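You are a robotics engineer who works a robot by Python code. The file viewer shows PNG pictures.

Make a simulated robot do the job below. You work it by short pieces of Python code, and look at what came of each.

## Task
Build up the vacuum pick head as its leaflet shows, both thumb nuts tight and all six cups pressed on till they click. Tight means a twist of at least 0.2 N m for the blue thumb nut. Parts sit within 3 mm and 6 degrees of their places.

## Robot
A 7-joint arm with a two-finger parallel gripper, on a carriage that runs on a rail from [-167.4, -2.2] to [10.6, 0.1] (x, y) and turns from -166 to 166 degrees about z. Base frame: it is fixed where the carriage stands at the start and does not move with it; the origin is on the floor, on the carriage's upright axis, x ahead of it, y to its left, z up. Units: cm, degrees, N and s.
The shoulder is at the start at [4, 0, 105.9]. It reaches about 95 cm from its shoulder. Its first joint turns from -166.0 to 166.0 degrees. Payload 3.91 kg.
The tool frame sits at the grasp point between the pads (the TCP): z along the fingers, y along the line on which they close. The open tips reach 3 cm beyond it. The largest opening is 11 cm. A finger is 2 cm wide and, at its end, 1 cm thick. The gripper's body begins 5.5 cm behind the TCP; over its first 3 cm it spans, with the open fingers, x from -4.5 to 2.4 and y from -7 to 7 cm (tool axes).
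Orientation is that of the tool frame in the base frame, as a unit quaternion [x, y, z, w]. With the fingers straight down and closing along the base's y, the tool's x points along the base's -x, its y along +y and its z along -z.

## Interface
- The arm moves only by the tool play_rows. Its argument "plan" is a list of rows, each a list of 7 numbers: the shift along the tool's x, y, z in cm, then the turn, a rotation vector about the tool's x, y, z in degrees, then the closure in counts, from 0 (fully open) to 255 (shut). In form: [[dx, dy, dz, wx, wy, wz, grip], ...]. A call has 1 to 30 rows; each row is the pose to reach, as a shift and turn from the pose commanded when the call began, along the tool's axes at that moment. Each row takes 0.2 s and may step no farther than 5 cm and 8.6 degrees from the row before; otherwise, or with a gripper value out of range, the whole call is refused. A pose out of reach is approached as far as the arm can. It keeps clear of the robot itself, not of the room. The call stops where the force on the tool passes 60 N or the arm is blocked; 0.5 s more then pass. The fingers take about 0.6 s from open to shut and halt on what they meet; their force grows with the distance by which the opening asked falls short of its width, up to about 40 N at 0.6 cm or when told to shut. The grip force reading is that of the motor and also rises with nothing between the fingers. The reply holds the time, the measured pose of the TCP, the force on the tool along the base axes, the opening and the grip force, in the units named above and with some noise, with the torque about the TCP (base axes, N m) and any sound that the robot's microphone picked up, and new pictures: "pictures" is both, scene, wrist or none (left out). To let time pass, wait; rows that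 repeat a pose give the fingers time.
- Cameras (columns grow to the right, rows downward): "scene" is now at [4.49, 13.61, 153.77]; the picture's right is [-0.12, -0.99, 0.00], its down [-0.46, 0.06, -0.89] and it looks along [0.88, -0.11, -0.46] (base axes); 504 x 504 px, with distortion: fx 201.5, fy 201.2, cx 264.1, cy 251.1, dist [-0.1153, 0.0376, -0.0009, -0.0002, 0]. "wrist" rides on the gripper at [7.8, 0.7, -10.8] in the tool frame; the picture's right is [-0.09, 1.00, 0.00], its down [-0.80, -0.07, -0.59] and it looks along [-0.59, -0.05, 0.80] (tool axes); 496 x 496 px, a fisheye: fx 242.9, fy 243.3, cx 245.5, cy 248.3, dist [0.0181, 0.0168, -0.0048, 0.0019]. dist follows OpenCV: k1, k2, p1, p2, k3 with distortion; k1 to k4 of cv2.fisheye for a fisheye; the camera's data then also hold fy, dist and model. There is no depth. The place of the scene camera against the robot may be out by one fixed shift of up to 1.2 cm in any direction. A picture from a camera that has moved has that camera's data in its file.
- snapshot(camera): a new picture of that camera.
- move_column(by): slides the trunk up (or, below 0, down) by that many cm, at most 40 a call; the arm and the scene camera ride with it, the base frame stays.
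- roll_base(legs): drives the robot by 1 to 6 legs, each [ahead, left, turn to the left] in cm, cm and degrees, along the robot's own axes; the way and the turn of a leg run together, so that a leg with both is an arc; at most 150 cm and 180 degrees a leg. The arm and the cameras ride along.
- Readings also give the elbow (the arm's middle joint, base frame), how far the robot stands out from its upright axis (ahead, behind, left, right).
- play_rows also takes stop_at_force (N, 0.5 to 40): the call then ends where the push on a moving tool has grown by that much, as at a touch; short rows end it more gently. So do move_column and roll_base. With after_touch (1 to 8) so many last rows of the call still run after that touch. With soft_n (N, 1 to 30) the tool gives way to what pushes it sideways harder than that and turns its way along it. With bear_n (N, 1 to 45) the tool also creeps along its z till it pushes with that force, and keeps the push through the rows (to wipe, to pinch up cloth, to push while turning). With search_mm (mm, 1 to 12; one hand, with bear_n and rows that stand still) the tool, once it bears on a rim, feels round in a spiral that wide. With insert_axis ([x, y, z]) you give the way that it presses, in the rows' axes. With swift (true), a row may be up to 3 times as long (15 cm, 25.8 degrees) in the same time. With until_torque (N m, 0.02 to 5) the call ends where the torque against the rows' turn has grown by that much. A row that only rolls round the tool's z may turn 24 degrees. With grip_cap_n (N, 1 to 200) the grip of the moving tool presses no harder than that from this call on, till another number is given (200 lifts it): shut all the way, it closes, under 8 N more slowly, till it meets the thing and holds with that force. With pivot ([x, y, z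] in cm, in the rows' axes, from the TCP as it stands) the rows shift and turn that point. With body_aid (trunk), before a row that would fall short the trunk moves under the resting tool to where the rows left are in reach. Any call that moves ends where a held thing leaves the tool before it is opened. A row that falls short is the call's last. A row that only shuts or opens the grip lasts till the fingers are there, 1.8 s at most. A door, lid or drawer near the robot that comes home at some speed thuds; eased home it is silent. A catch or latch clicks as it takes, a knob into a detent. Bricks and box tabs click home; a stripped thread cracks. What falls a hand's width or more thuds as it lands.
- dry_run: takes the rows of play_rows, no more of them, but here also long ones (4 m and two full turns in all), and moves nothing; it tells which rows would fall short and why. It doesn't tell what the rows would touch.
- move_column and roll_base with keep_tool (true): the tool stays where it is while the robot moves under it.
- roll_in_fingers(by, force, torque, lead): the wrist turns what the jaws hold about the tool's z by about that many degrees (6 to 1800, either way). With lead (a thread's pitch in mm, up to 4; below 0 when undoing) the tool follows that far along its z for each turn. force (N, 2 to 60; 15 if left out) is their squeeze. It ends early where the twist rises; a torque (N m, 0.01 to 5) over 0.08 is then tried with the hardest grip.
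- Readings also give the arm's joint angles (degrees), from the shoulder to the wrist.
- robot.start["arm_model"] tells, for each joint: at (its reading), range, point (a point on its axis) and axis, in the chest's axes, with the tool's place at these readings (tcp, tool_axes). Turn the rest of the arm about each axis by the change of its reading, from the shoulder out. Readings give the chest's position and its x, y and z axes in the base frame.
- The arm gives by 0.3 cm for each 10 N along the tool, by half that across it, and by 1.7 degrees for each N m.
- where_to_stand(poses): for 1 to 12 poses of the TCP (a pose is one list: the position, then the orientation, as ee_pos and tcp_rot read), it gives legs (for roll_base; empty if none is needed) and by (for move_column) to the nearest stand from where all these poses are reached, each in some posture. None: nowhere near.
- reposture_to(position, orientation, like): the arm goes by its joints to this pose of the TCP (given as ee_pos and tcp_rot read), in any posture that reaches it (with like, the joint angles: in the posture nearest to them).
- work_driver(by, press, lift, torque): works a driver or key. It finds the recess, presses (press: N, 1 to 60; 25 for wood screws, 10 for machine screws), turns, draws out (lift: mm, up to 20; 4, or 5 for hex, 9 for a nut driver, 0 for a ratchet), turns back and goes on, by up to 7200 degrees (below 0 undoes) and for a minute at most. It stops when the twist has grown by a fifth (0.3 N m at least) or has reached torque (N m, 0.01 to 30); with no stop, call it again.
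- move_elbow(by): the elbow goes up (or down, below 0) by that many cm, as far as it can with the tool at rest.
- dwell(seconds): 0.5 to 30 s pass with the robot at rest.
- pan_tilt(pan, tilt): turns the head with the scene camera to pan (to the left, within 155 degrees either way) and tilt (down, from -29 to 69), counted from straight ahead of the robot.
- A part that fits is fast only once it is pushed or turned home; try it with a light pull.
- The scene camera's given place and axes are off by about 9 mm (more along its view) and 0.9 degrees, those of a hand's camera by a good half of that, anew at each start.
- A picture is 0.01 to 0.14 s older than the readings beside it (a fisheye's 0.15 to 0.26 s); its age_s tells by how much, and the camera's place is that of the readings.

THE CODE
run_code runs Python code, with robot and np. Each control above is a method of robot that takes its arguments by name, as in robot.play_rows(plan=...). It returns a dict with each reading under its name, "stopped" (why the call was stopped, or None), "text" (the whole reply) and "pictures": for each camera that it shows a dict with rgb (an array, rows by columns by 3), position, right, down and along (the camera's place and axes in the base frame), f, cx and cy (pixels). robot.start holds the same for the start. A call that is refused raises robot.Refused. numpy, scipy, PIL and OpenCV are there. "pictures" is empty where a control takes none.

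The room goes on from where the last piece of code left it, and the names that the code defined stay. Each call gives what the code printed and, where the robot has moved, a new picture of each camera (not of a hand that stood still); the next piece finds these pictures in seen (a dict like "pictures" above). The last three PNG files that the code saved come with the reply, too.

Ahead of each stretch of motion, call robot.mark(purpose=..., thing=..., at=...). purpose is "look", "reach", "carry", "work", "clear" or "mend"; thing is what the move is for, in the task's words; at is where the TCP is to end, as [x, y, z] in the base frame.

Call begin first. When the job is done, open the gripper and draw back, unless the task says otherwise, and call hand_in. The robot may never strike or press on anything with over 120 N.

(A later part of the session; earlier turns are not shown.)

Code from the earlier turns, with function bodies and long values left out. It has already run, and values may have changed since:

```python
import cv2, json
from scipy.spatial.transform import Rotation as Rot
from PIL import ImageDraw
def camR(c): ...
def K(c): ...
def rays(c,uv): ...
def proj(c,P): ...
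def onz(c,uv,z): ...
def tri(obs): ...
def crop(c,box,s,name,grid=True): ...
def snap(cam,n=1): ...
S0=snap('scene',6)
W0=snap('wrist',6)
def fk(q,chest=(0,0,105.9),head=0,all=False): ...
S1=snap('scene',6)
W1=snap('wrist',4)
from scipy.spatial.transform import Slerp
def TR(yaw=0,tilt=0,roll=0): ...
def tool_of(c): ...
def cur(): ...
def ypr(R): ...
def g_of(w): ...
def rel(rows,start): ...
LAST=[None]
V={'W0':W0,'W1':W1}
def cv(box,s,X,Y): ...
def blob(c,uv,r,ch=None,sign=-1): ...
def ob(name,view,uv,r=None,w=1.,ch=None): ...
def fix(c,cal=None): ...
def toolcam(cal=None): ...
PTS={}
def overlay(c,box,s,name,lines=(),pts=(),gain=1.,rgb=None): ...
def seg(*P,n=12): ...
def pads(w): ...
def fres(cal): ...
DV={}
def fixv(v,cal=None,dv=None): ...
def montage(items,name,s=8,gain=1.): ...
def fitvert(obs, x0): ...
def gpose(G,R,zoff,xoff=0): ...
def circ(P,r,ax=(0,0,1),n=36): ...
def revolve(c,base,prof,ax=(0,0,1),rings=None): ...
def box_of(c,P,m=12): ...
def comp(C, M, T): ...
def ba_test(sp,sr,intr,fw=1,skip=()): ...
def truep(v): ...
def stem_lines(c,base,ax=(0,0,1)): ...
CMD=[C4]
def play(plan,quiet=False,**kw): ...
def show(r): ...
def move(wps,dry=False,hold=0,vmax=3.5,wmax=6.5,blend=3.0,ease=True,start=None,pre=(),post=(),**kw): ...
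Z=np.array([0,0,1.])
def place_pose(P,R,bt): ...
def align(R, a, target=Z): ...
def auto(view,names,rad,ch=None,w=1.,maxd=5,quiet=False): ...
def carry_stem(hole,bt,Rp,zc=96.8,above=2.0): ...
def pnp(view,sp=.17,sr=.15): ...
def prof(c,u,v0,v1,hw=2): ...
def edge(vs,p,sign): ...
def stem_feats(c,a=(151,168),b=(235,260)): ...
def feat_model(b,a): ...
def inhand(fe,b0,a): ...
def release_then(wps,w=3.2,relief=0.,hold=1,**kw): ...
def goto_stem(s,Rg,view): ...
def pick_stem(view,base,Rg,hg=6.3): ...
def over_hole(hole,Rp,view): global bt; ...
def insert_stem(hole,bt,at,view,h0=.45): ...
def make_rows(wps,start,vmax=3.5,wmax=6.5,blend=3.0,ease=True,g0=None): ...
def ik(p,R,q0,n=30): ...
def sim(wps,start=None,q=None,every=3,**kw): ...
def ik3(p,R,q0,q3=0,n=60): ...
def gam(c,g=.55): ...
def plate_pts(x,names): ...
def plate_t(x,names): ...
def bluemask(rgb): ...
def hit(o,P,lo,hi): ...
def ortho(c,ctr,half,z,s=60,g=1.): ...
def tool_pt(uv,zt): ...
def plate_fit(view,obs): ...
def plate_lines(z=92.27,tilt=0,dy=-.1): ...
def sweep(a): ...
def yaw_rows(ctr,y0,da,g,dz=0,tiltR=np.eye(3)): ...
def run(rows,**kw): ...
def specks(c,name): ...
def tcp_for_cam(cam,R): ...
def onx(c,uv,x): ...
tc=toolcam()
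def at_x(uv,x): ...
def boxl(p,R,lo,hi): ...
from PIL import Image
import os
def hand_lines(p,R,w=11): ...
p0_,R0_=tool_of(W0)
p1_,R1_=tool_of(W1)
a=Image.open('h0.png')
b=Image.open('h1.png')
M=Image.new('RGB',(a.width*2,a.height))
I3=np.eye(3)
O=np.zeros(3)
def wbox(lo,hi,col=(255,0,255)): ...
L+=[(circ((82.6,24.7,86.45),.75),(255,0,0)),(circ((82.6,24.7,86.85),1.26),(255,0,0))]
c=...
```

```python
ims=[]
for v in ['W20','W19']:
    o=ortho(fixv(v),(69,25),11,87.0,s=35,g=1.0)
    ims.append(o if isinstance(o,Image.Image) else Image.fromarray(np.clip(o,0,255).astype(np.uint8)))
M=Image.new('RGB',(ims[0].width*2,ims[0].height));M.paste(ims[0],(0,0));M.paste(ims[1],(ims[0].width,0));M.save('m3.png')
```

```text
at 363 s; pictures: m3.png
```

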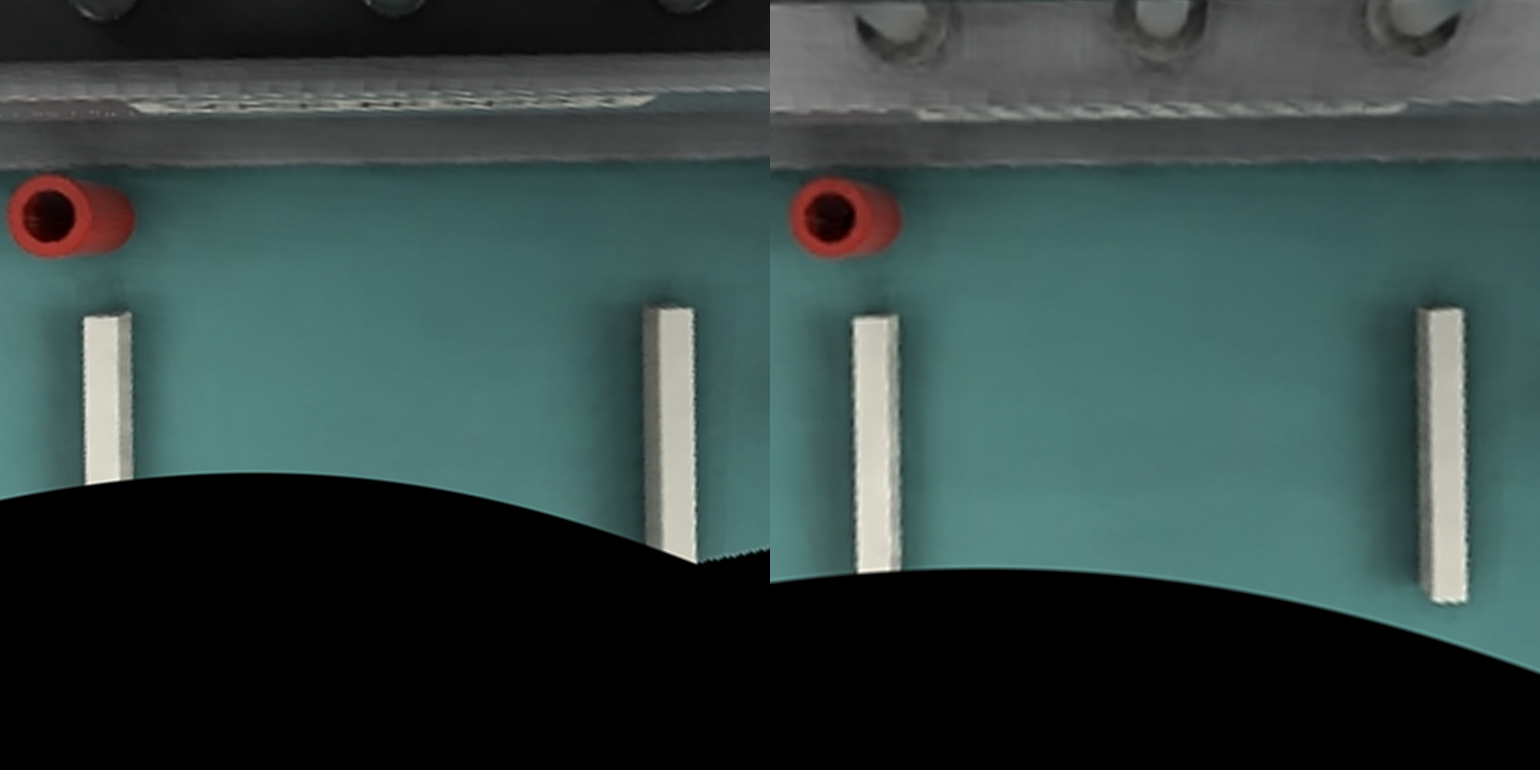

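```python
def boxpts(lo,hi,st=.25):
    g=[np.linspace(lo[k],hi[k],max(2,int(np.ceil((hi[k]-lo[k])/st))+1)) for k in range(3)]
    out=[]
    for k in range(3):
        a,b=[j for j in range(3) if j!=k]
        A,B=np.meshgrid(g[a],g[b])
        for v in(lo[k],hi[k]):
            P=np.zeros((A.size,3));P[:,a]=A.ravel();P[:,b]=B.ravel();P[:,k]=v;out.append(P)
    return np.vstack(out)
def cylpts(c,r,z0,z1,st=.25):
    n=max(12,int(2*np.pi*r/st)); t=np.linspace(0,2*np.pi,n,endpoint=False); out=[]
    for z in np.linspace(z0,z1,max(2,int((z1-z0)/st)+1)): out.append(np.c_[c[0]+r*np.cos(t),c[1]+r*np.sin(t),np.full(n,z)])
    out.append(np.array([[c[0],c[1],z1]])); out.append(np.c_[c[0]+r/2*np.cos(t),c[1]+r/2*np.sin(t),np.full(n,z1)])
    return np.vstack(out)
def gridpts(x0,x1,y0,y1,z,st):
    A,B=np.meshgrid(np.arange(x0,x1+1e-6,st),np.arange(y0,y1+1e-6,st)); return np.c_[A.ravel(),B.ravel(),np.full(A.size,z)]
SC={'table':gridpts(60.2,98,-34,44,85.8,.7),'base':gridpts(75.25,86.6,10.7,39.4,86.45,.25),
 'railL':boxpts((62.7,32.6,85.8),(71.1,33.65,87)),'railR':boxpts((62.7,16.15,85.8),(71.25,17.15,87)),
 'block':boxpts((76.5,12.5,88.65),(85.5,37.6,91.33)),'plate':boxpts((76.9,12.95,91.85),(84.95,37.15,92.27),.35),
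 'legL':boxpts((78.5,32.5,86.45),(83.5,35.5,88.65)),'legR':boxpts((78.5,14.6,86.45),(83.5,17.6,88.65)),
 'bar':boxpts((80.38,20.6,92.27),(81.5,29.5,93.8)),'nut1':cylpts((81.05,14.65),1.3,92.27,93.75),
 'stL':cylpts(PTS['stL'],.33,92.27,94.05),'stR':cylpts(PTS['stR'],.33,92.27,94.05)}
for i in range(1,7):
    h=PTS['h%d'%i]; SC['s%d'%i]=np.vstack([cylpts(h,.6,92.27,97.6),cylpts(h,.45,97.6,98.63)])
RPOS={'r1':(73.78,33.53),'r2':(68.37,9.18),'r3':(61.47,-12.34),'r4':(91.0,-20.98),'r5':(96.3,-29.75),'r6':(85.42,-32.13)}
for k,v in RPOS.items(): SC[k]=cylpts(v,1.0,85.8,89.22)
for i in range(1,7):
    c_=PTS['c%d'%i]; SC['c%d'%i]=np.vstack([cylpts(c_,1.65,c_[2],c_[2]+.3),cylpts(c_,1.15,c_[2]-3.2,c_[2])])
def hand_boxes(w):
    B={}
    for s_,n in((1,'+'),(-1,'-')):
        a=w/2
        def yy(u,v): return (min(s_*u,s_*v),max(s_*u,s_*v))
        y=yy(a,a+1);B['tip'+n]=((-1,y[0],.2),(1,y[1],3))
        y=yy(a,a+1.5);B['fin'+n]=((-1,y[0],-5.55),(1,y[1],.2))
        y=yy(a-.5,a+1.55);B['jaw'+n]=((-1.25,y[0],-7),(1.25,y[1],-5.2))
    B['black']=((-2.4,-5.3,-7.4),(2.4,5.3,-5.5));B['green']=((-2.6,-5.3,-10.2),(2.6,5.3,-7.4))
    B['conn']=((-4.5,-3.5,-10),(-2.4,3.5,-7.2));B['cam']=((5.8,-1.5,-13),(9.8,2.9,-8.8))
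    return B
def clear(p,R,w,skip=(),thr=1.0):
    out={}
    for n,P in SC.items():
        if n in skip: continue
        Q=(P-p)@R
        m=np.abs(Q[:,2]+11)<18; m&=np.hypot(Q[:,0],Q[:,1])<13
        if not m.any(): continue
        Q=Q[m]
        for b,(lo,hi) in hand_boxes(w).items():
            c_=(np.array(lo)+hi)/2;h=(np.array(hi)-lo)/2; d=np.abs(Q-c_)-h
            D=(np.linalg.norm(np.maximum(d,0),axis=1)+np.minimum(d.max(1),0)).min()
            if D<thr: out[(b,n)]=D
        for b,r,z0,z1 in(('flange',4.3,-14,-10),('wrist',5.2,-26,-14)):
            d=np.c_[np.hypot(Q[:,0],Q[:,1])-r,np.abs(Q[:,2]-(z0+z1)/2)-(z1-z0)/2]
            D=(np.linalg.norm(np.maximum(d,0),axis=1)+np.minimum(d.max(1),0)).min()
            if D<thr: out[(b,n)]=D
    return out
def w_of(g): return 11*(1-g/255)
def check(rows,skip=(),thr=.8,w=None,sub=2):
    best={}
    for i,(p,R,g) in enumerate(rows):
        for f in([1.] if i==0 else np.linspace(0,1,sub+1)[1:]):
            if f<1:
                p0,R0_,g0=rows[i-1]; pp=p0+(p-p0)*f; RR=R0_@Rot.from_rotvec(Rot.from_matrix(R0_.T@R).as_rotvec()*f).as_matrix(); gg=g0+(g-g0)*f
            else: pp,RR,gg=p,R,g
            for k,v in clear(pp,RR,w_of(gg) if w is None else w,skip,thr).items():
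                if k not in best or v<best[k][0]: best[k]=(v,i)
    print('  '.join('%s/%s %.2f@%d'%(k[0],k[1],v[0],v[1]) for k,v in sorted(best.items(),key=lambda kv:kv[1][0])) or 'all clear')
def HR(psi,th=2.):
    a,t=np.radians([psi,th]); z=np.array([np.cos(a)*np.cos(t),np.sin(a)*np.cos(t),-np.sin(t)]); x=np.array([-np.sin(a),np.cos(a),0]); return np.c_[x,np.cross(z,x),z]
ZT=[88.12]
def FP(x,y,psi,th=2.,z=None):
    R=HR(psi,th); return (np.array([x,y,ZT[0] if z is None else z])-R@np.array([0,-5.5,3.]),R,0)
def xlim(psi): a=np.radians(psi); return 76.2+8.5*np.cos(a)-2.4*abs(np.sin(a))
for psi in(0,-10,-20,15,30,45,58):
    y={0:27.4,-10:27.1,-20:24.6,15:20,30:23,45:26,58:27.5}[psi]
    print(psi,round(xlim(psi),2),end=': '); check([FP(xlim(psi),y,psi)])
q=LAST[0]['joint angles']; print(q)
wp=[(np.array([65.0,33,97.5]),Slerp([0,1],Rot.from_matrix([CMD[0][1],HR(0)]))(.62).as_matrix(),40),(np.array([65.6,28.2,95.6]),HR(0),0),FP(70.5,27.4,0)]
rows=make_rows(wp,CMD[0]); check(rows,thr=1.5); q=sim(wp)
move(wp,dry=True)
for w_ in [FP(84,27.4,0),FP(83,24.6,-22),FP(80.2,19.4,0),FP(83.5,20,15),FP(81,25,38),FP(78,27.5,58)]:
    q,e=ik(w_[0],w_[1],q); print(np.round(q),round(e,2))
print([j['range'] for j in robot.start['arm_model']['joints']] if 'joints' in robot.start['arm_model'] else robot.start['arm_model'])
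```

```text
0 84.7: jaw-/block -0.01@0  black/block 0.19@0  fin-/block 0.24@0  fin-/base 0.27@0  jaw-/base 0.41@0  tip-/block 0.44@0  black/plate 0.56@0  tip-/base 0.68@0
-10 84.15: black/block 0.20@0  jaw-/block 0.20@0  fin-/block 0.25@0  fin-/base 0.27@0  jaw-/base 0.41@0  tip-/block 0.43@0  black/plate 0.56@0  tip-/base 0.67@0
-20 83.37: black/block 0.21@0  fin-/block 0.26@0  fin-/base 0.27@0  jaw-/block 0.40@0  jaw-/base 0.41@0  tip-/block 0.43@0  tip+/s5 0.49@0  black/plate 0.59@0  fin+/s2 0.65@0  tip-/base 0.67@0
15 83.79: fin-/legR -0.05@0  black/block 0.20@0  fin-/block 0.26@0  fin-/base 0.27@0  jaw-/block 0.29@0  jaw-/base 0.41@0  tip-/block 0.43@0  tip+/s4 0.50@0  black/plate 0.58@0  fin+/s1 0.67@0  tip-/base 0.67@0  tip-/legR 0.70@0
30 82.36: black/block 0.21@0  fin-/base 0.27@0  fin-/block 0.27@0  jaw-/base 0.41@0  tip-/block 0.43@0  black/plate 0.58@0  jaw-/block 0.61@0  conn/block 0.63@0  tip-/base 0.67@0  fin+/s1 0.69@0
45 80.51: conn/block -0.01@0  black/block 0.24@0  fin-/base 0.27@0  fin-/block 0.30@0  conn/plate 0.32@0  wrist/r2 0.41@0  jaw-/base 0.41@0  tip-/block 0.44@0  tip+/s2 0.56@0  fin+/s2 0.58@0  black/plate 0.61@0  tip-/base 0.67@0
58 78.67: conn/block -0.40@0  conn/plate -0.12@0  wrist/r2 -0.08@0  black/block 0.26@0  fin-/base 0.27@0  fin-/block 0.33@0  jaw-/base 0.41@0  tip-/block 0.43@0  tip+/s2 0.56@0  fin+/s2 0.58@0  black/plate 0.63@0  tip-/base 0.67@0
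[-20.8, 50.5, -2.0, 108.8, 14.1, -44.2, -3.9]
fin-/table 0.93@19  jaw-/table 1.06@19  tip-/table 1.34@19
0 [68.3 40.2 94.3] [-20.  50.  -1. 109.  14. -46.  -2.] 0.0
3 [67.3 38.1 95.2] [-15.  51.   4. 114.  14. -59.  11.] 0.0
6 [66.3 35.8 96.2] [-11.  52.   9. 118.  17. -71.  25.] 0.0
9 [65.2 33.5 97.3] [ -8.  53.  14. 121.  21. -81.  38.] 0.0
12 [65.2 31.2 96.8] [ -4.  56.  19. 121.  25. -89.  52.] 0.0
15 [65.5 28.8 95.8] [  1.  60.  24. 119.  29. -96.  66.] 0.0
18 [67.5 27.5 93.9] [  2.  63.  23. 116.  28. -95.  70.] 0.0
19 [67.7 27.4 93.7] [  3.  63.  23. 116.  27. -95.  70.] 0.0
20 rows: every row is in reach
[  7.  68.  22.  93.  22. -76.  64.] 0.0
[  6.  73.  30.  85.  40. -89.  53.] 0.0
[ 13.  63.  19. 108.  16. -83.  71.] 0.0
[ 15.  63.  12. 104.  -4. -73.  80.] 0.0
[ 14.  63.   6. 102. -31. -72.  93.] 0.0
[ 13.  64.  -0.  97. -53. -76. 106.] 0.0
{'at': [58.56, 4.07, 13.17, 94.93, -0.94, 81.11, -45.27], 'range': [[-164.0, 164.0], [-84.0, 118.0], [-147.0, 147.0], [2.0, 147.0], [-164.0, 164.0], [-115.0, 115.0], [-172.0, 172.0]], 'point': [[4.0, 0.0, -16.0], [4.0, 0.0, 0.0], [4.42, -0.69, 11.37], [8.06, -4.98, 37.64], [16.43, -13.53, 39.6], [33.45, -30.71, 35.81], [33.45, -30.71, 28.81]], 'axis': [[0.0, 0.0, -1.0], [0.8532, 0.5216, 0.0], [0.037, -0.0606, 0.9975], [0.7122, 0.7018, 0.0162], [0.6952, -0.7019, -0.1547], [0.7105, 0.7037, 0.0], [0.0, 0.0, -1.0]], 'slides': [False, False, False, False, False, False, False], 'tcp': [33.45, -30.71, 15.31], 'tool_axes': [[-1.0, 0.0, 0.0], [0.0, 1.0, 0.0], [0.0, 0.0, -1.0]]}
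at 363 s; pictures: scene, wrist
```

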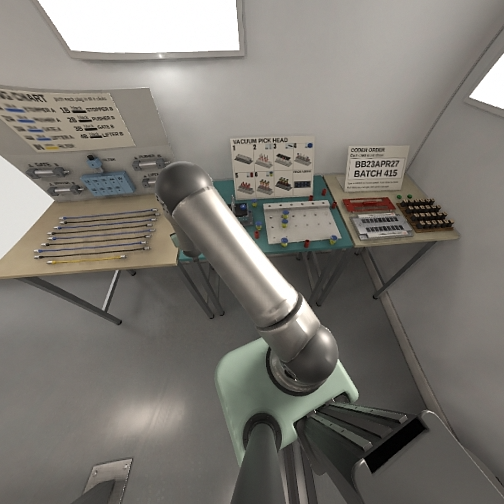

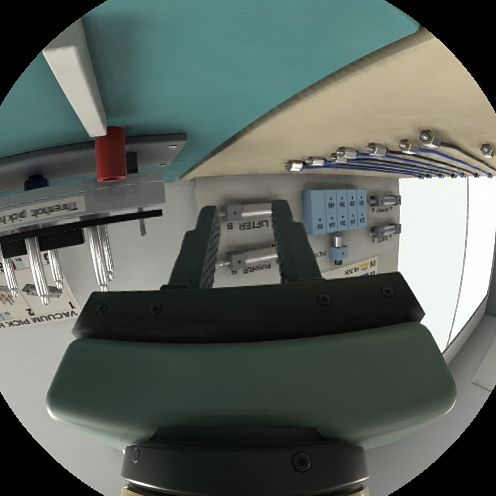

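```python
tgt=FP(70.5,27.4,0)
robot.mark(purpose='reach',thing='blue thumb nut under the manifold',at=[float(x) for x in FP(84.2,27.4,0)[0]])
wp=[(np.array([65.0,33,97.5]),Slerp([0,1],Rot.from_matrix([CMD[0][1],HR(0)]))(.62).as_matrix(),40),(np.array([65.6,28.2,95.6]),HR(0),0),tgt]
r=move(wp,hold=3,pictures='both')
V['W30']=snap('wrist',3)
p,R=cur(); print('tip',p+R@np.array([0,-5.5,3]),'z axis',R[:,2],'x axis',R[:,0])
c=fixv('W30')
L=wbox((78.5,32.5,86.45),(83.5,35.5,88.65),(0,255,255))+wbox((78.5,14.6,86.45),(83.5,17.6,88.65),(0,255,255))
L+=[(seg((75.25,10.7,86.45),(75.25,39.4,86.45),n=30),(255,255,0)),(seg((75.25,10.7,85.8),(75.25,39.4,85.8),n=30),(255,255,0)),(seg((76.6,12.5,88.65),(76.45,37.6,88.65),n=30),(0,255,0)),(seg((76.6,12.5,91.33),(76.45,37.6,91.33),n=30),(0,255,0))]
L+=[(circ((82.6,24.7,86.45),.75),(255,0,0)),(circ((82.6,24.7,86.85),1.26),(255,0,0))]
L+=[l for l in hand_lines(p,R)[:48]]
overlay(c,(80,0,330,300),4,'m4.png',L,rgb=gam(c,.6))
```

```text
t 367.4 stop None F [0.0, 1.0, 0.4] T [0.02, 0.02, 0.0] open 10.74 ff 0.1 q [2.2, 63.1, 22.9, 115.7, 27.5, -94.9, 70.6]
    {'mean force': [0.08, -0.25, 0.29]}
    p [67.616 27.469 93.779] ypr [-89.945   0.078  88.033] rep-cmd [-0.08  0.07  0.06] [0.1 0.1 0. ]
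tip [70.426 27.464 88.18 ] z axis [ 0.999  0.001 -0.034] x axis [-0.001  1.    -0.001]
at 367 s; pictures: scene, wrist, m4.png
```

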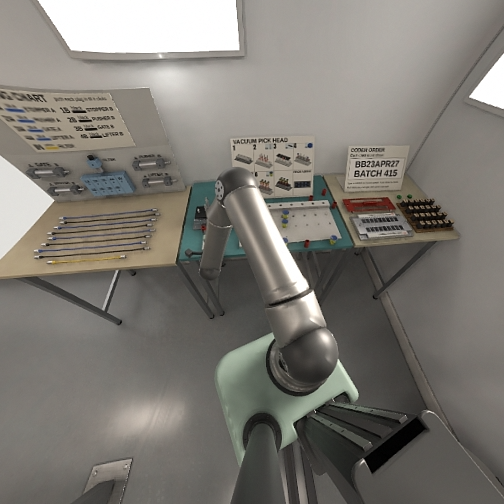

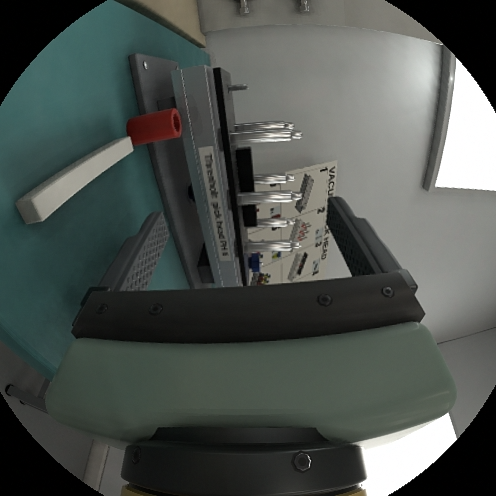

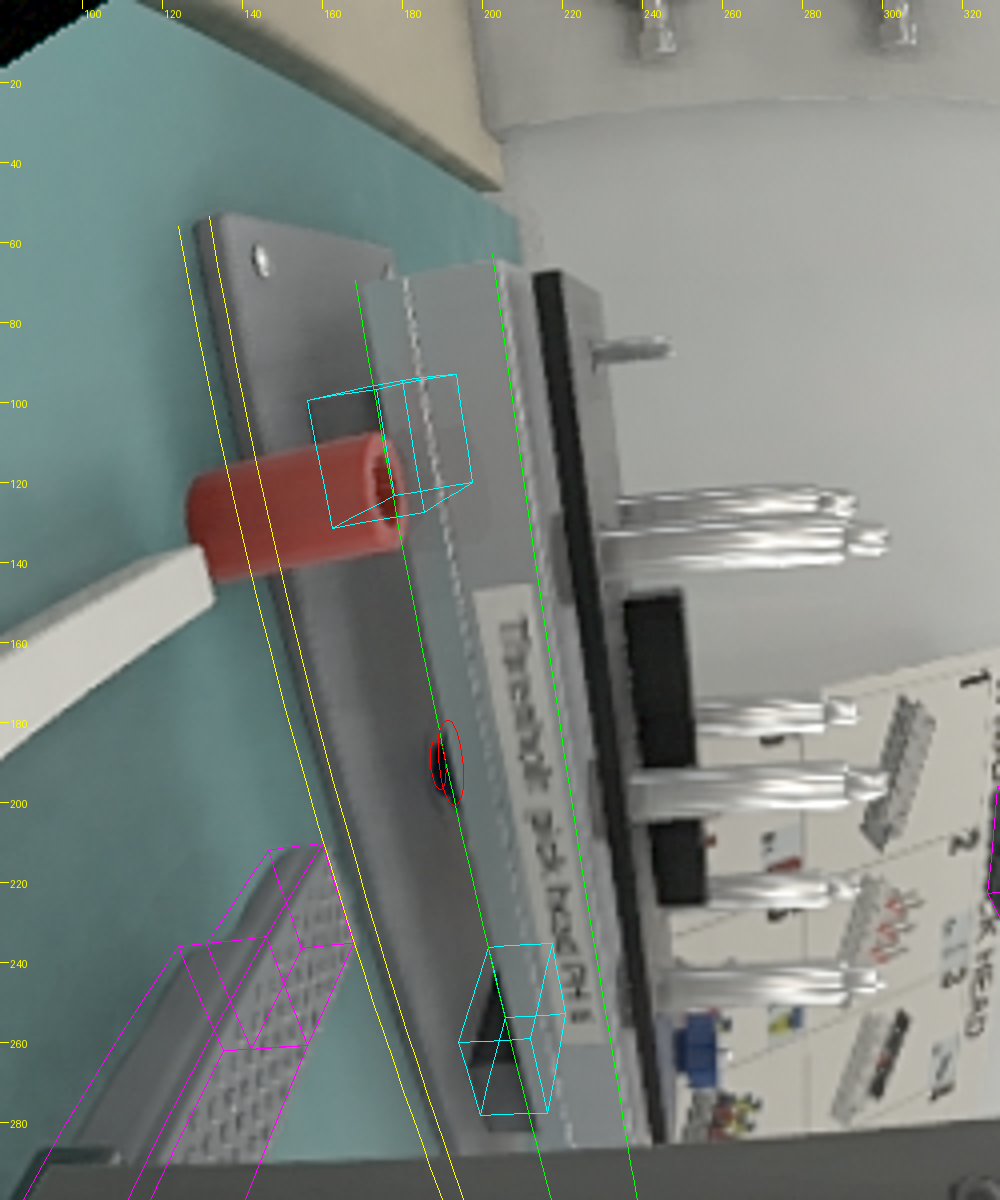

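```python
c=fixv('W30')
from scipy.ndimage import map_coordinates
import PIL.ImageDraw
def face(c,x0,slope,ys,zs):
    Y,Zz=np.meshgrid(ys,zs); P=np.c_[(x0+slope*(Y-25)).ravel(),Y.ravel(),Zz.ravel()]
    uv=proj(c,P).astype(np.float32).reshape(*Y.shape,2); return cv2.remap(c['rgb'],uv[...,0],uv[...,1],cv2.INTER_CUBIC).astype(float)
zs=np.arange(85.3,93,.02)
for nm,cc in(('W30',c),('W29',fixv('W29'))):
  for x0,lab in((75.52,'base front'),(76.53,'block front')):
    for y0,y1 in((18.5,22),(27,31),(36,37.2)):
        im=face(cc,x0,-.007,np.arange(y0,y1,.1),zs).mean(1); g=np.linalg.norm(np.gradient(im,axis=0),axis=1)
        pk=[i for i in range(2,len(g)-2) if g[i]==g[max(0,i-6):i+7].max() and g[i]>1.2]
        sel=[(round(zs[i],2),round(g[i],1)) for i in pk if (zs[i]<87.2 if x0<76 else zs[i]>88)]
        print(nm,lab,(y0,y1),sel)
p,R=tool_of(V['W30'])
overlay(c,(100,195,200,295),10,'m5.png',[l for l in hand_lines(p,R)[:48]],rgb=gam(c,.55))
overlay(c,(165,165,215,215),18,'m6.png',[(circ((82.6,24.7,86.45),.75),(255,0,0)),(circ((82.6,24.7,86.85),1.26),(255,0,0))],rgb=gam(c,.45))
print(tc['position'], toolcam()['position'])
```

```text
W30 base front (18.5, 22) [(np.float64(86.04), np.float64(5.1)), (np.float64(86.62), np.float64(3.8))]
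W30 base front (27, 31) [(np.float64(85.68), np.float64(1.3)), (np.float64(86.02), np.float64(5.6)), (np.float64(86.58), np.float64(4.9))]
W30 base front (36, 37.2) [(np.float64(85.76), np.float64(1.7)), (np.float64(85.98), np.float64(6.0)), (np.float64(86.56), np.float64(7.2))]
W30 block front (18.5, 22) [(np.float64(88.52), np.float64(1.8)), (np.float64(88.8), np.float64(11.2)), (np.float64(89.56), np.float64(3.7)), (np.float64(89.74), np.float64(4.6)), (np.float64(89.98), np.float64(5.0)), (np.float64(90.36), np.float64(4.3)), (np.float64(90.64), np.float64(3.2)), (np.float64(91.0), np.float64(5.7)), (np.float64(91.18), np.float64(5.2)), (np.float64(91.4), np.float64(4.9)), (np.float64(91.7), np.float64(6.1)), (np.float64(92.0), np.float64(9.6)), (np.float64(92.54), np.float64(12.4))]
W30 block front (27, 31) [(np.float64(88.8), np.float64(9.8)), (np.float64(89.54), np.float64(5.3)), (np.float64(89.96), np.float64(12.3)), (np.float64(90.36), np.float64(9.4)), (np.float64(90.84), np.float64(7.0)), (np.float64(91.16), np.float64(9.3)), (np.float64(91.52), np.float64(10.3)), (np.float64(91.74), np.float64(1.8)), (np.float64(92.0), np.float64(20.7)), (np.float64(92.54), np.float64(9.7)), (np.float64(92.96), np.float64(6.3))]
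W30 block front (36, 37.2) [(np.float64(88.78), np.float64(8.6)), (np.float64(89.66), np.float64(17.5)), (np.float64(91.5), np.float64(17.2)), (np.float64(92.0), np.float64(24.1)), (np.float64(92.54), np.float64(22.6))]
W29 base front (18.5, 22) []
W29 base front (27, 31) [(np.float64(85.76), np.float64(2.5)), (np.float64(86.02), np.float64(13.8)), (np.float64(86.38), np.float64(1.3)), (np.float64(86.6), np.float64(7.1)), (np.float64(87.2), np.float64(2.2))]
W29 base front (36, 37.2) [(np.float64(85.38), np.float64(1.5)), (np.float64(85.64), np.float64(2.0)), (np.float64(85.98), np.float64(8.0)), (np.float64(86.58), np.float64(5.8)), (np.float64(86.74), np.float64(6.2))]
W29 block front (18.5, 22) []
W29 block front (27, 31) [(np.float64(88.24), np.float64(2.1)), (np.float64(88.8), np.float64(7.4)), (np.float64(89.66), np.float64(8.2)), (np.float64(89.94), np.float64(9.6)), (np.float64(90.34), np.float64(15.5)), (np.float64(90.78), np.float64(13.1)), (np.float64(90.98), np.float64(6.0)), (np.float64(91.16), np.float64(10.5)), (np.float64(91.46), np.float64(10.8)), (np.float64(91.86), np.float64(28.9)), (np.float64(92.38), np.float64(5.7))]
W29 block front (36, 37.2) [(np.float64(88.12), np.float64(3.1)), (np.float64(88.4), np.float64(3.0)), (np.float64(88.72), np.float64(2.3)), (np.float64(89.64), np.float64(10.3)), (np.float64(91.36), np.float64(8.6)), (np.float64(91.54), np.float64(6.9)), (np.float64(91.86), np.float64(35.2)), (np.float64(92.4), np.float64(35.0))]
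[  7.611   0.798 -10.734] [  7.611   0.798 -10.734]
at 367 s; pictures: m5.png, m6.png
```

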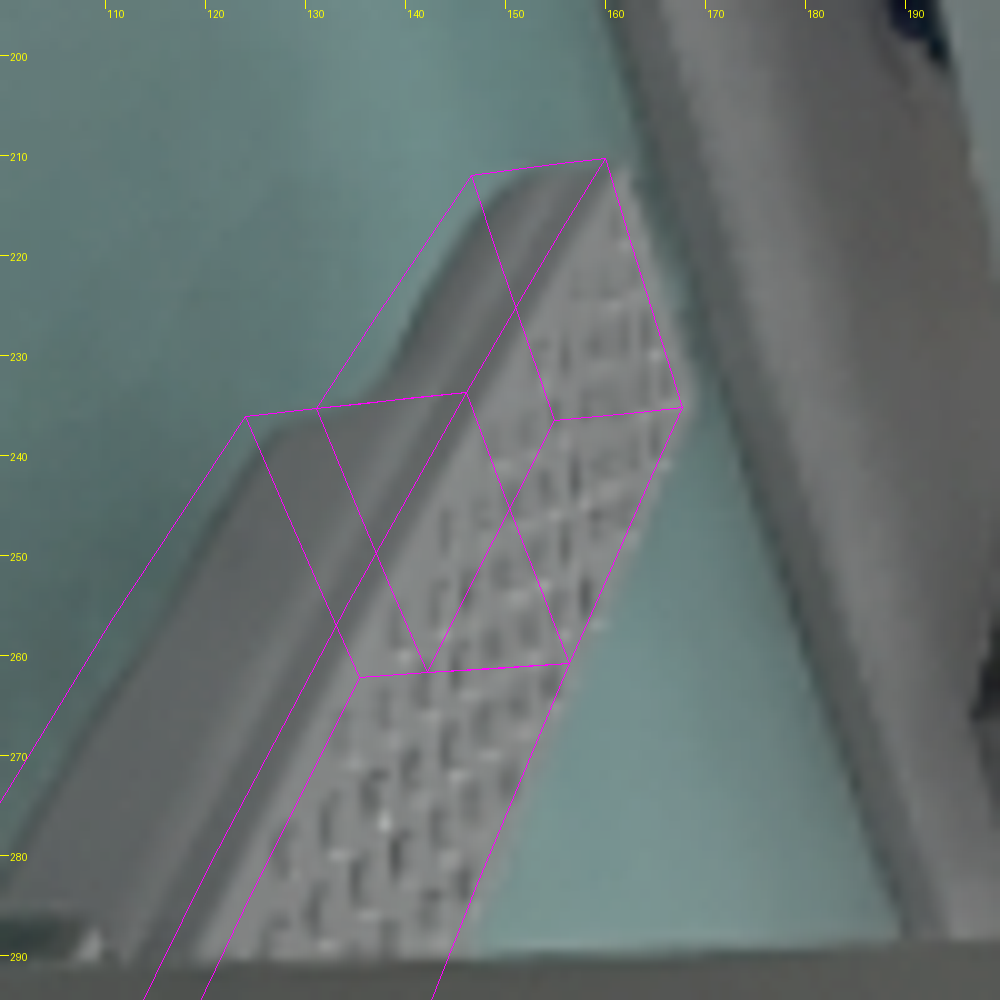

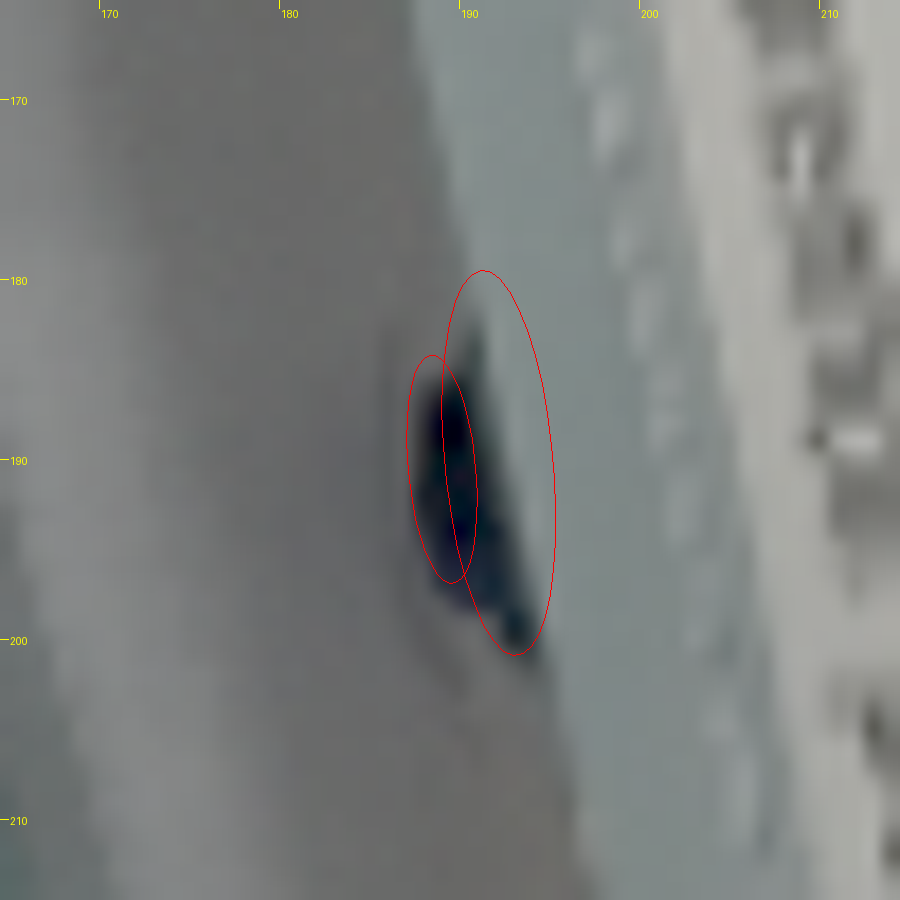

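```python
c=fixv('W30'); p,R=tool_of(V['W30'])
L=[l for l in hand_lines(p,R,10.74)[:48]]
for i in range(1,7):
    h=PTS['h%d'%i]; L.append((circ((h[0],h[1],98.8),.33),(255,0,0))); L.append((circ((h[0],h[1],97.77),.6),(0,255,0)))
overlay(c,(270,110,410,290),7,'m5.png',L,rgb=gam(c,.55))
overlay(c,(100,195,200,295),10,'m6.png',L,rgb=gam(c,.55))
```

```text
at 367 s; pictures: m5.png, m6.png
```

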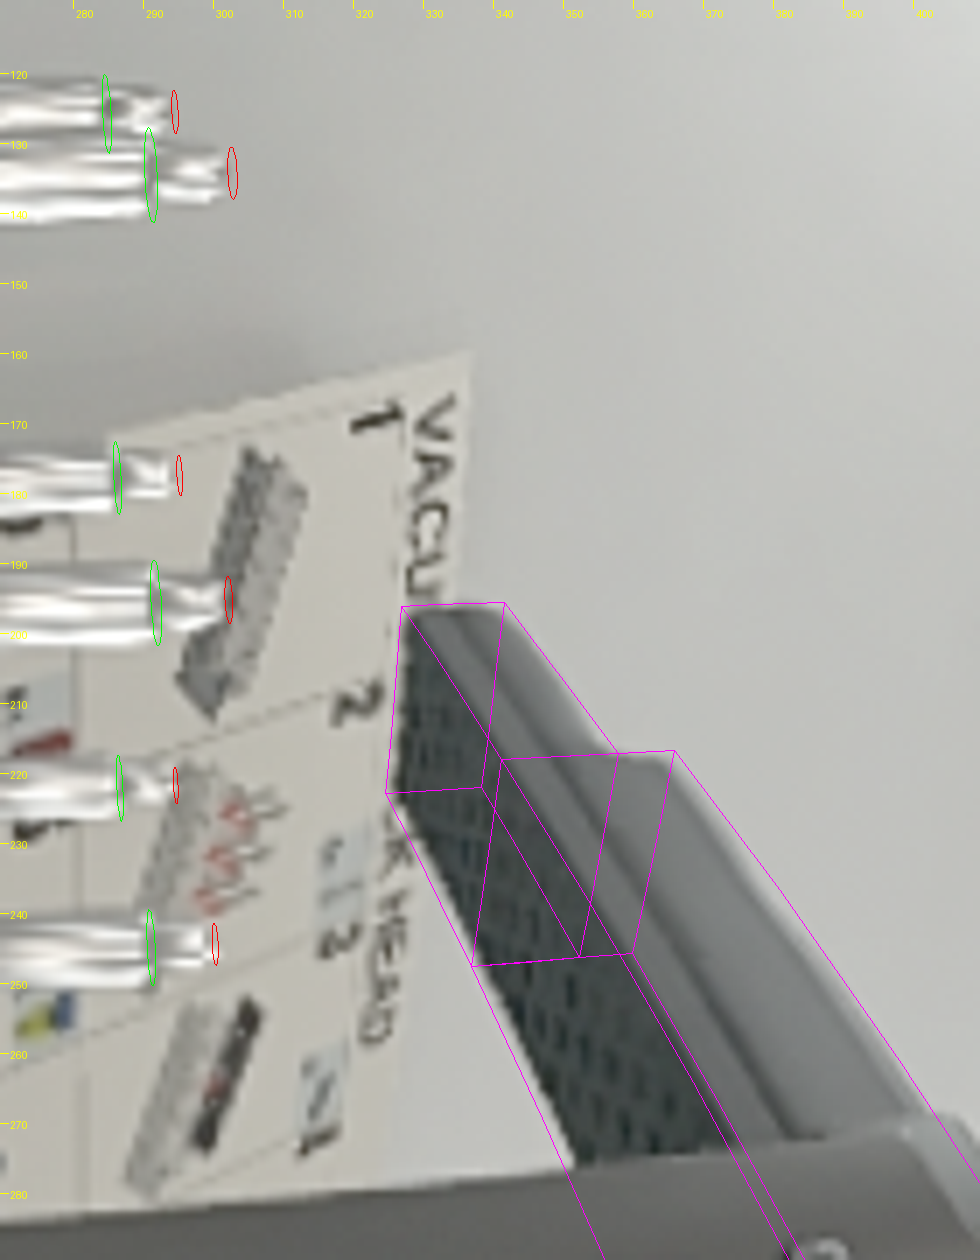

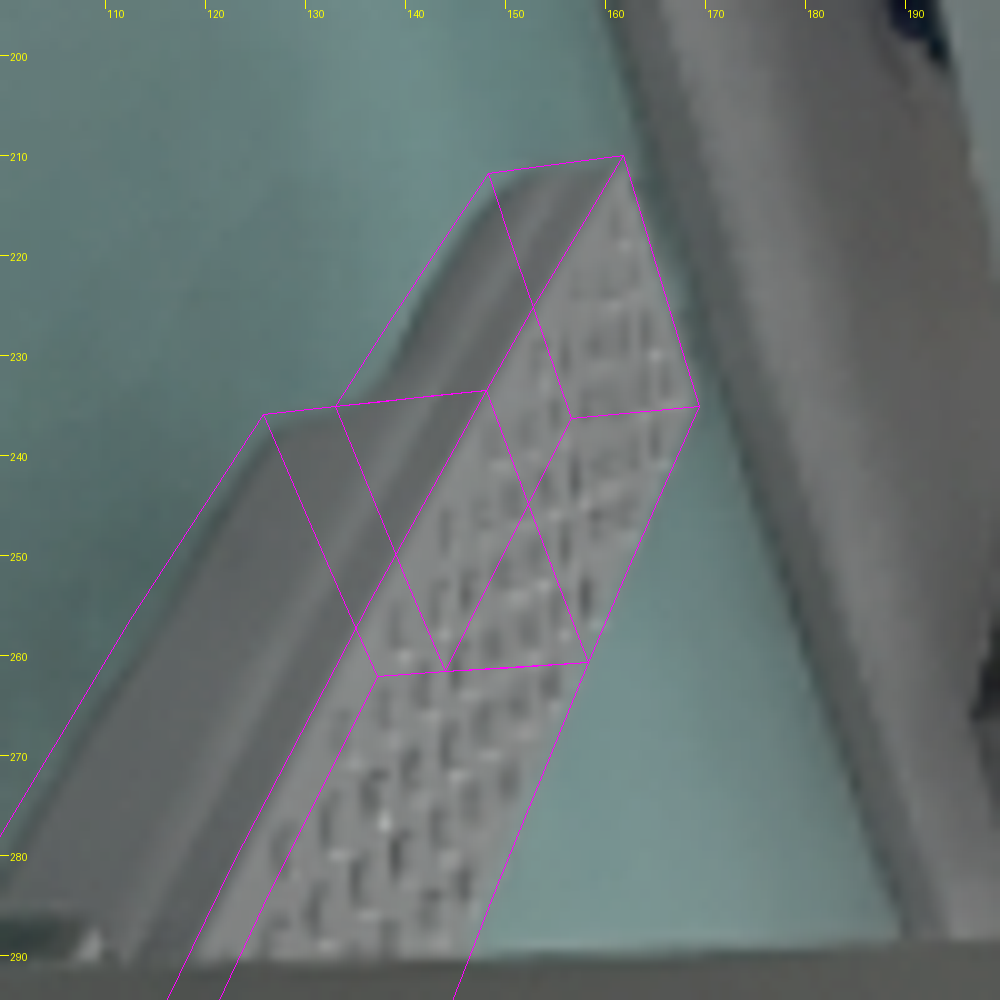

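```python
c=fixv('W30')
overlay(c,(180,225,230,295),12,'m5.png',[],rgb=gam(c,.5))
o=ortho(c,(80,25),15,86.58,s=30,g=.5); im=Image.fromarray(o); d=ImageDraw.Draw(im)
for x in range(70,92,2): d.line([0,(95-x)*30,12,(95-x)*30],fill=(255,255,0)); d.text((14,(95-x)*30-5),str(x),fill=(255,255,0))
for y in range(12,40,2): d.line([(40-y)*30,880,(40-y)*30,899],fill=(255,255,0)); d.text(((40-y)*30+2,868),str(y),fill=(255,255,0))
im.save('m6.png')
```

```text
at 367 s; pictures: m5.png, m6.png
```

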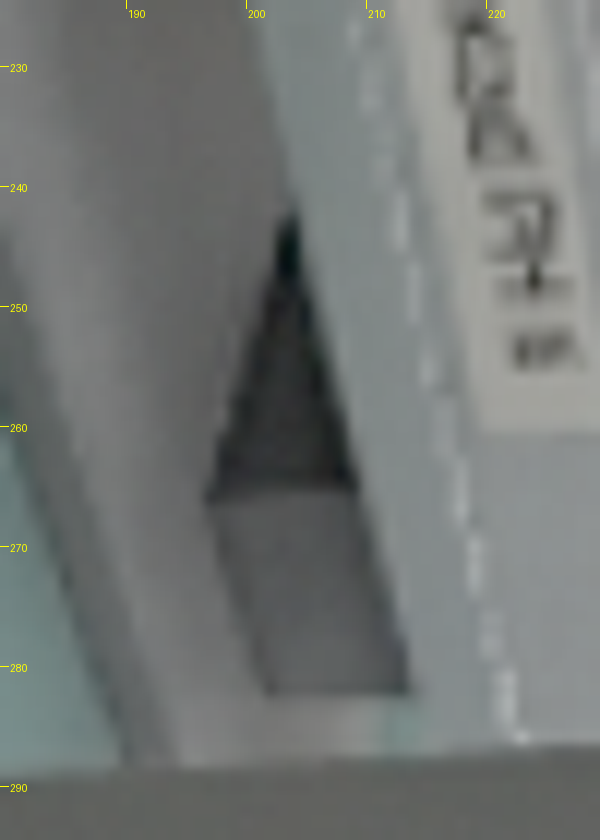

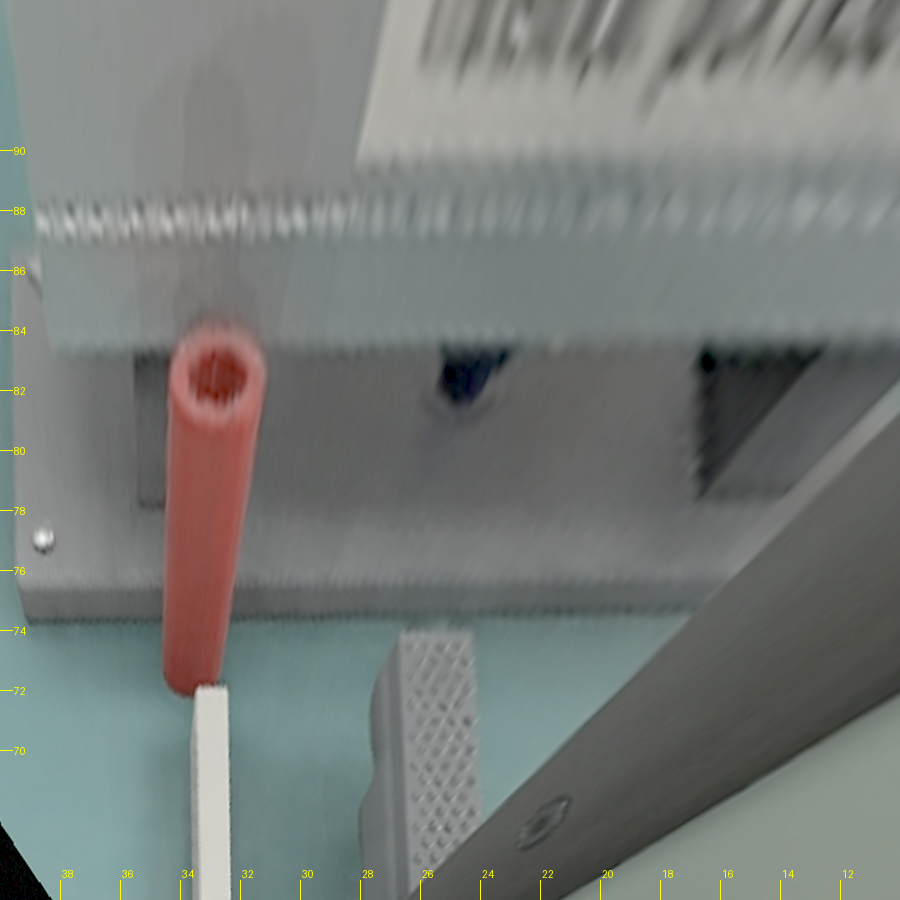

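```python
SC['legR']=boxpts((78.2,14.0,86.45),(83.7,17.1,88.65)); SC['legL']=boxpts((78.1,32.5,86.45),(83.7,35.7,88.65))
SC['base']=gridpts(75.5,86.5,10.7,39.4,86.45,.25)
DZ=.14   # the reported frame lies this much over my map here
def FQ(x,y,psi,th=1.,z=88.40):
    R=HR(psi,th); return (np.array([x,y,z])-R@np.array([0,-5.38,3.]),R,0)
def chk(rows,**k): check([(p-Z*DZ,R,g) for p,R,g in rows],w=10.78,**k)
def dl(psi): a=np.radians(psi); return np.array([np.cos(a),np.sin(a)]),np.array([-np.sin(a),np.cos(a)])
def fing(N,psi,s_,gap=0,o=.7,**k):
    d,l=dl(psi); T=np.array(N)+o*d+s_*(2.25+gap)*l; return FQ(T[0],T[1],psi,**k)
def psimax(xn,o=.65,m=0.):
    ps=np.arange(0,65,.1); a=np.radians(ps); lim=76.15-m+(8.5-o)*np.cos(a)-4.65*np.sin(a)-np.clip(ps-36,0,None)*.028
    return ps[lim>=xn].max()
N=np.array([82.45,24.65])
P1=[FQ(73,27.5,-1),FQ(74.8,27.5,-2)]
ins=fing(N,-9,1,.45,.9)
Tend=ins[0]+ins[1]@np.array([0,-5.38,3]); print(Tend)
for f in np.linspace(0,1,11)[1:]: P1.append(FQ(74.8+(Tend[0]-74.8)*f,27.5+(Tend[1]-27.5)*f,-2-7*f))
psi=-11; P1.append(fing(N,psi,1,0,.85))
while N[1]>21.85:
    psi=max(psi-3,-psimax(N[0])); d,l=dl(psi+1); N=N-l*.5; P1.append(fing(N,psi,1,0,.7)); print(np.round(N,2),round(psi,1))
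N1=N.copy(); psi1=psi
chk(P1,thr=.9)
SC['nut']=cylpts(N1,1.27,86.85,87.9)
# round the nut's front
P2=[fing(N1,psi1+2,1,.25,-.3),fing(N1,psi1+5,1,.2,-1.3),FQ(N1[0]-1.75,N1[1]+2.1,-12),FQ(N1[0]-2.05,N1[1]+1.0,-8),FQ(N1[0]-2.05,N1[1]-.1,-4),FQ(N1[0]-2.0,N1[1]-1.2,0),FQ(N1[0]-1.8,N1[1]-2.25,3),FQ(N1[0]-1.0,N1[1]-2.75,6),fing(N1,9,-1,.38,-.2),fing(N1,12,-1,.3,.7)]
chk(P2,thr=.9); del SC['nut']
psi=15; P3=[fing(N,psi,-1,0,.8)]; tr=[]
while N[0]>76.45:
    pn=min(psi+3.5,psimax(N[0]-.3*np.sin(np.radians(psi)))); d,l=dl((psi+pn)/2+2); psi=pn; N=N+l*.55
    th=np.interp(psi,[30,55],[1,4]); z=np.interp(psi,[30,55],[88.40,88.24])
    P3.append(fing(N,psi,-1,0,.7,th=th,z=z)); tr.append((N.copy(),psi)); print(np.round(N,2),round(psi,1),end=' | ')
print(); chk(P3,thr=.9); print(len(P1),len(P2),len(P3))
print(robot.dry_run(plan=rel(P1+P2,CMD[0]))['text'])
print(robot.dry_run(plan=rel(P2[::2]+P3,CMD[0]))['text'])
```

```text
[83.761 27.176 88.4  ]
[82.34 24.16] -14
[82.2  23.68] -16.6
[82.06 23.2 ] -17.7
[81.91 22.73] -18.9
[81.74 22.25] -20.2
[81.57 21.79] -21.5
fin-/block 0.27@14  fin-/base 0.35@6  tip-/block 0.35@9  jaw-/base 0.39@14  black/block 0.40@14  tip+/s5 0.40@16  fin+/s2 0.48@17  jaw-/block 0.48@14  black/plate 0.79@14  tip-/base 0.80@7
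jaw-/railR -0.14@7  tip-/nut 0.26@0  fin-/block 0.28@9  fin-/legR 0.33@9  fin-/base 0.35@4  tip-/block 0.35@4  tip+/s4 0.40@9  tip+/s1 0.41@6  tip+/s2 0.42@2  fin+/s2 0.45@1  fin+/s1 0.45@8  tip+/s5 0.46@0  tip-/legR 0.63@8  jaw-/base 0.64@9  fin-/railR 0.65@7  tip-/base 0.80@4
[81.39 22.31] 18.5 | [81.18 22.82] 22.0 | [80.94 23.31] 25.5 | [80.68 23.79] 28.6 | [80.39 24.26] 30.6 | [80.08 24.72] 32.7 | [79.76 25.16] 34.9 | [79.42 25.6 ] 37.0 | [79.07 26.02] 38.9 | [78.7  26.43] 41.0 | [78.32 26.82] 43.1 | [77.92 27.21] 45.2 | [77.51 27.57] 47.4 | [77.09 27.92] 49.7 | [76.65 28.25] 52.0 | [76.2  28.57] 54.4 | 
fin-/block 0.20@13  conn/block 0.25@16  fin-/base 0.34@16  tip-/block 0.35@0  tip+/s2 0.38@14  jaw-/base 0.39@3  tip+/s4 0.40@1  black/block 0.40@4  fin-/legR 0.41@0  fin+/s2 0.42@15  fin+/s1 0.47@1  conn/plate 0.59@16  tip-/base 0.65@16  jaw-/block 0.73@4  wrist/r2 0.73@15  black/plate 0.79@4
19 10 17
every row is in reach
every row is in reach
at 367 s; pictures: scene, wrist
```

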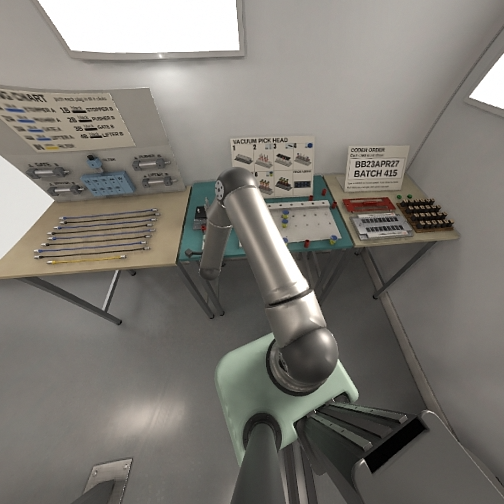

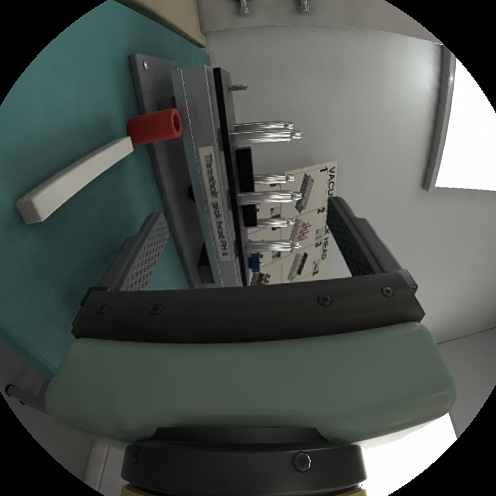

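```python
def lower(rows,dz): return [(p-Z*dz,R,g) for p,R,g in rows]
def tip():
    p,R=cur(); z=R[:,2]; return np.round(p+R@np.array([0,-5.38,3]),2),round(np.degrees(np.arctan2(z[1],z[0])),1),round(-np.degrees(np.arcsin(z[2])),2)
P2=[fing(N1,psi1+2,1,.25,-.3),fing(N1,psi1+5,1,.2,-1.3),FQ(N1[0]-1.75,N1[1]+2.1,-12),FQ(N1[0]-2.05,N1[1]+1.0,-9),FQ(N1[0]-2.05,N1[1]-.1,-6),FQ(N1[0]-2.0,N1[1]-1.2,-3),FQ(N1[0]-1.8,N1[1]-2.25,-1),FQ(N1[0]-1.0,N1[1]-2.65,0),fing(N1,4,-1,.38,-.1),fing(N1,11,-1,.3,.75)]
SC['nut']=cylpts(N1,1.27,86.85,87.9); chk(lower(P2,.04),thr=.6); del SC['nut']
robot.mark(purpose='work',thing='blue thumb nut: sweep it out from under the manifold',at=[float(x) for x in P1[-1][0]])
r=run(lower(P1,.1),stop_at_force=5,pictures='wrist')
print(tip()); print(r['text'])
```

```text
tip-/nut 0.26@0  fin-/base 0.31@3  fin-/block 0.32@9  tip+/s4 0.36@9  tip+/s1 0.37@6  tip+/s2 0.38@2  tip-/block 0.39@4  jaw-/railR 0.40@8  fin+/s2 0.41@1  fin+/s1 0.41@8  fin-/legR 0.41@9  tip+/s5 0.43@0
t 371.3 stop stopped in row 7: the force on the tool changed by as much as was asked; the commanded pose now lies on the row's line, as far along as the tool got F [-1.1, -0.7, -0.2] T [0.01, 0.0, 0.0] open 11.0 ff 0.0 q [2.9, 66.1, 21.8, 101.7, 29.5, -87.0, 65.8]
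    {'stopped in row 7': "the force on the tool changed by as much as was asked; the commanded pose now lies on the row's line, as far along as the tool got"}
    p [75.172 27.605 93.691] ypr [-94.702   0.27   88.914] rep-cmd [-5.17  2.92 -0.04] [16.8  0.3 -0.1]
(array([78.06, 27.34, 88.26]), np.float64(-4.7), np.float64(1.09))
time_s: 371.3
ee_pos: [75.17, 27.64, 93.51]
tcp_rot: [0.524, 0.484, 0.473, 0.517]
wrist_force: [-1.1, -0.7, -0.2]
ft_torque: [0.01, 0.0, 0.0]
opening: 11.0
finger_force: 0.0
joint angles: [2.9, 66.1, 21.8, 101.7, 29.5, -87.0, 65.8]
elbow: [48.81, 13.34, 126.02]
joints allow a turn about the tool's z of: [170.0, -330.0]
trunk travel left (down, up): [-58.4, 0.6]
robot x, y, heading: [11.04, 0.35, 19.8]
stands out: [73.0, 192.2, 76.7, 20.9]
chest position: [11.01, 0.21, 114.03]
chest axes: [[0.9399, 0.3415, 0.0], [-0.3415, 0.9399, 0.0], [0.0, 0.0, 1.0]]
head pan, tilt: [-25.1, 55.0]
stopped in row 7: the force on the tool changed by as much as was asked; the commanded pose now lies on the row's line, as far along as the tool got
at 371 s; pictures: scene, wrist
```

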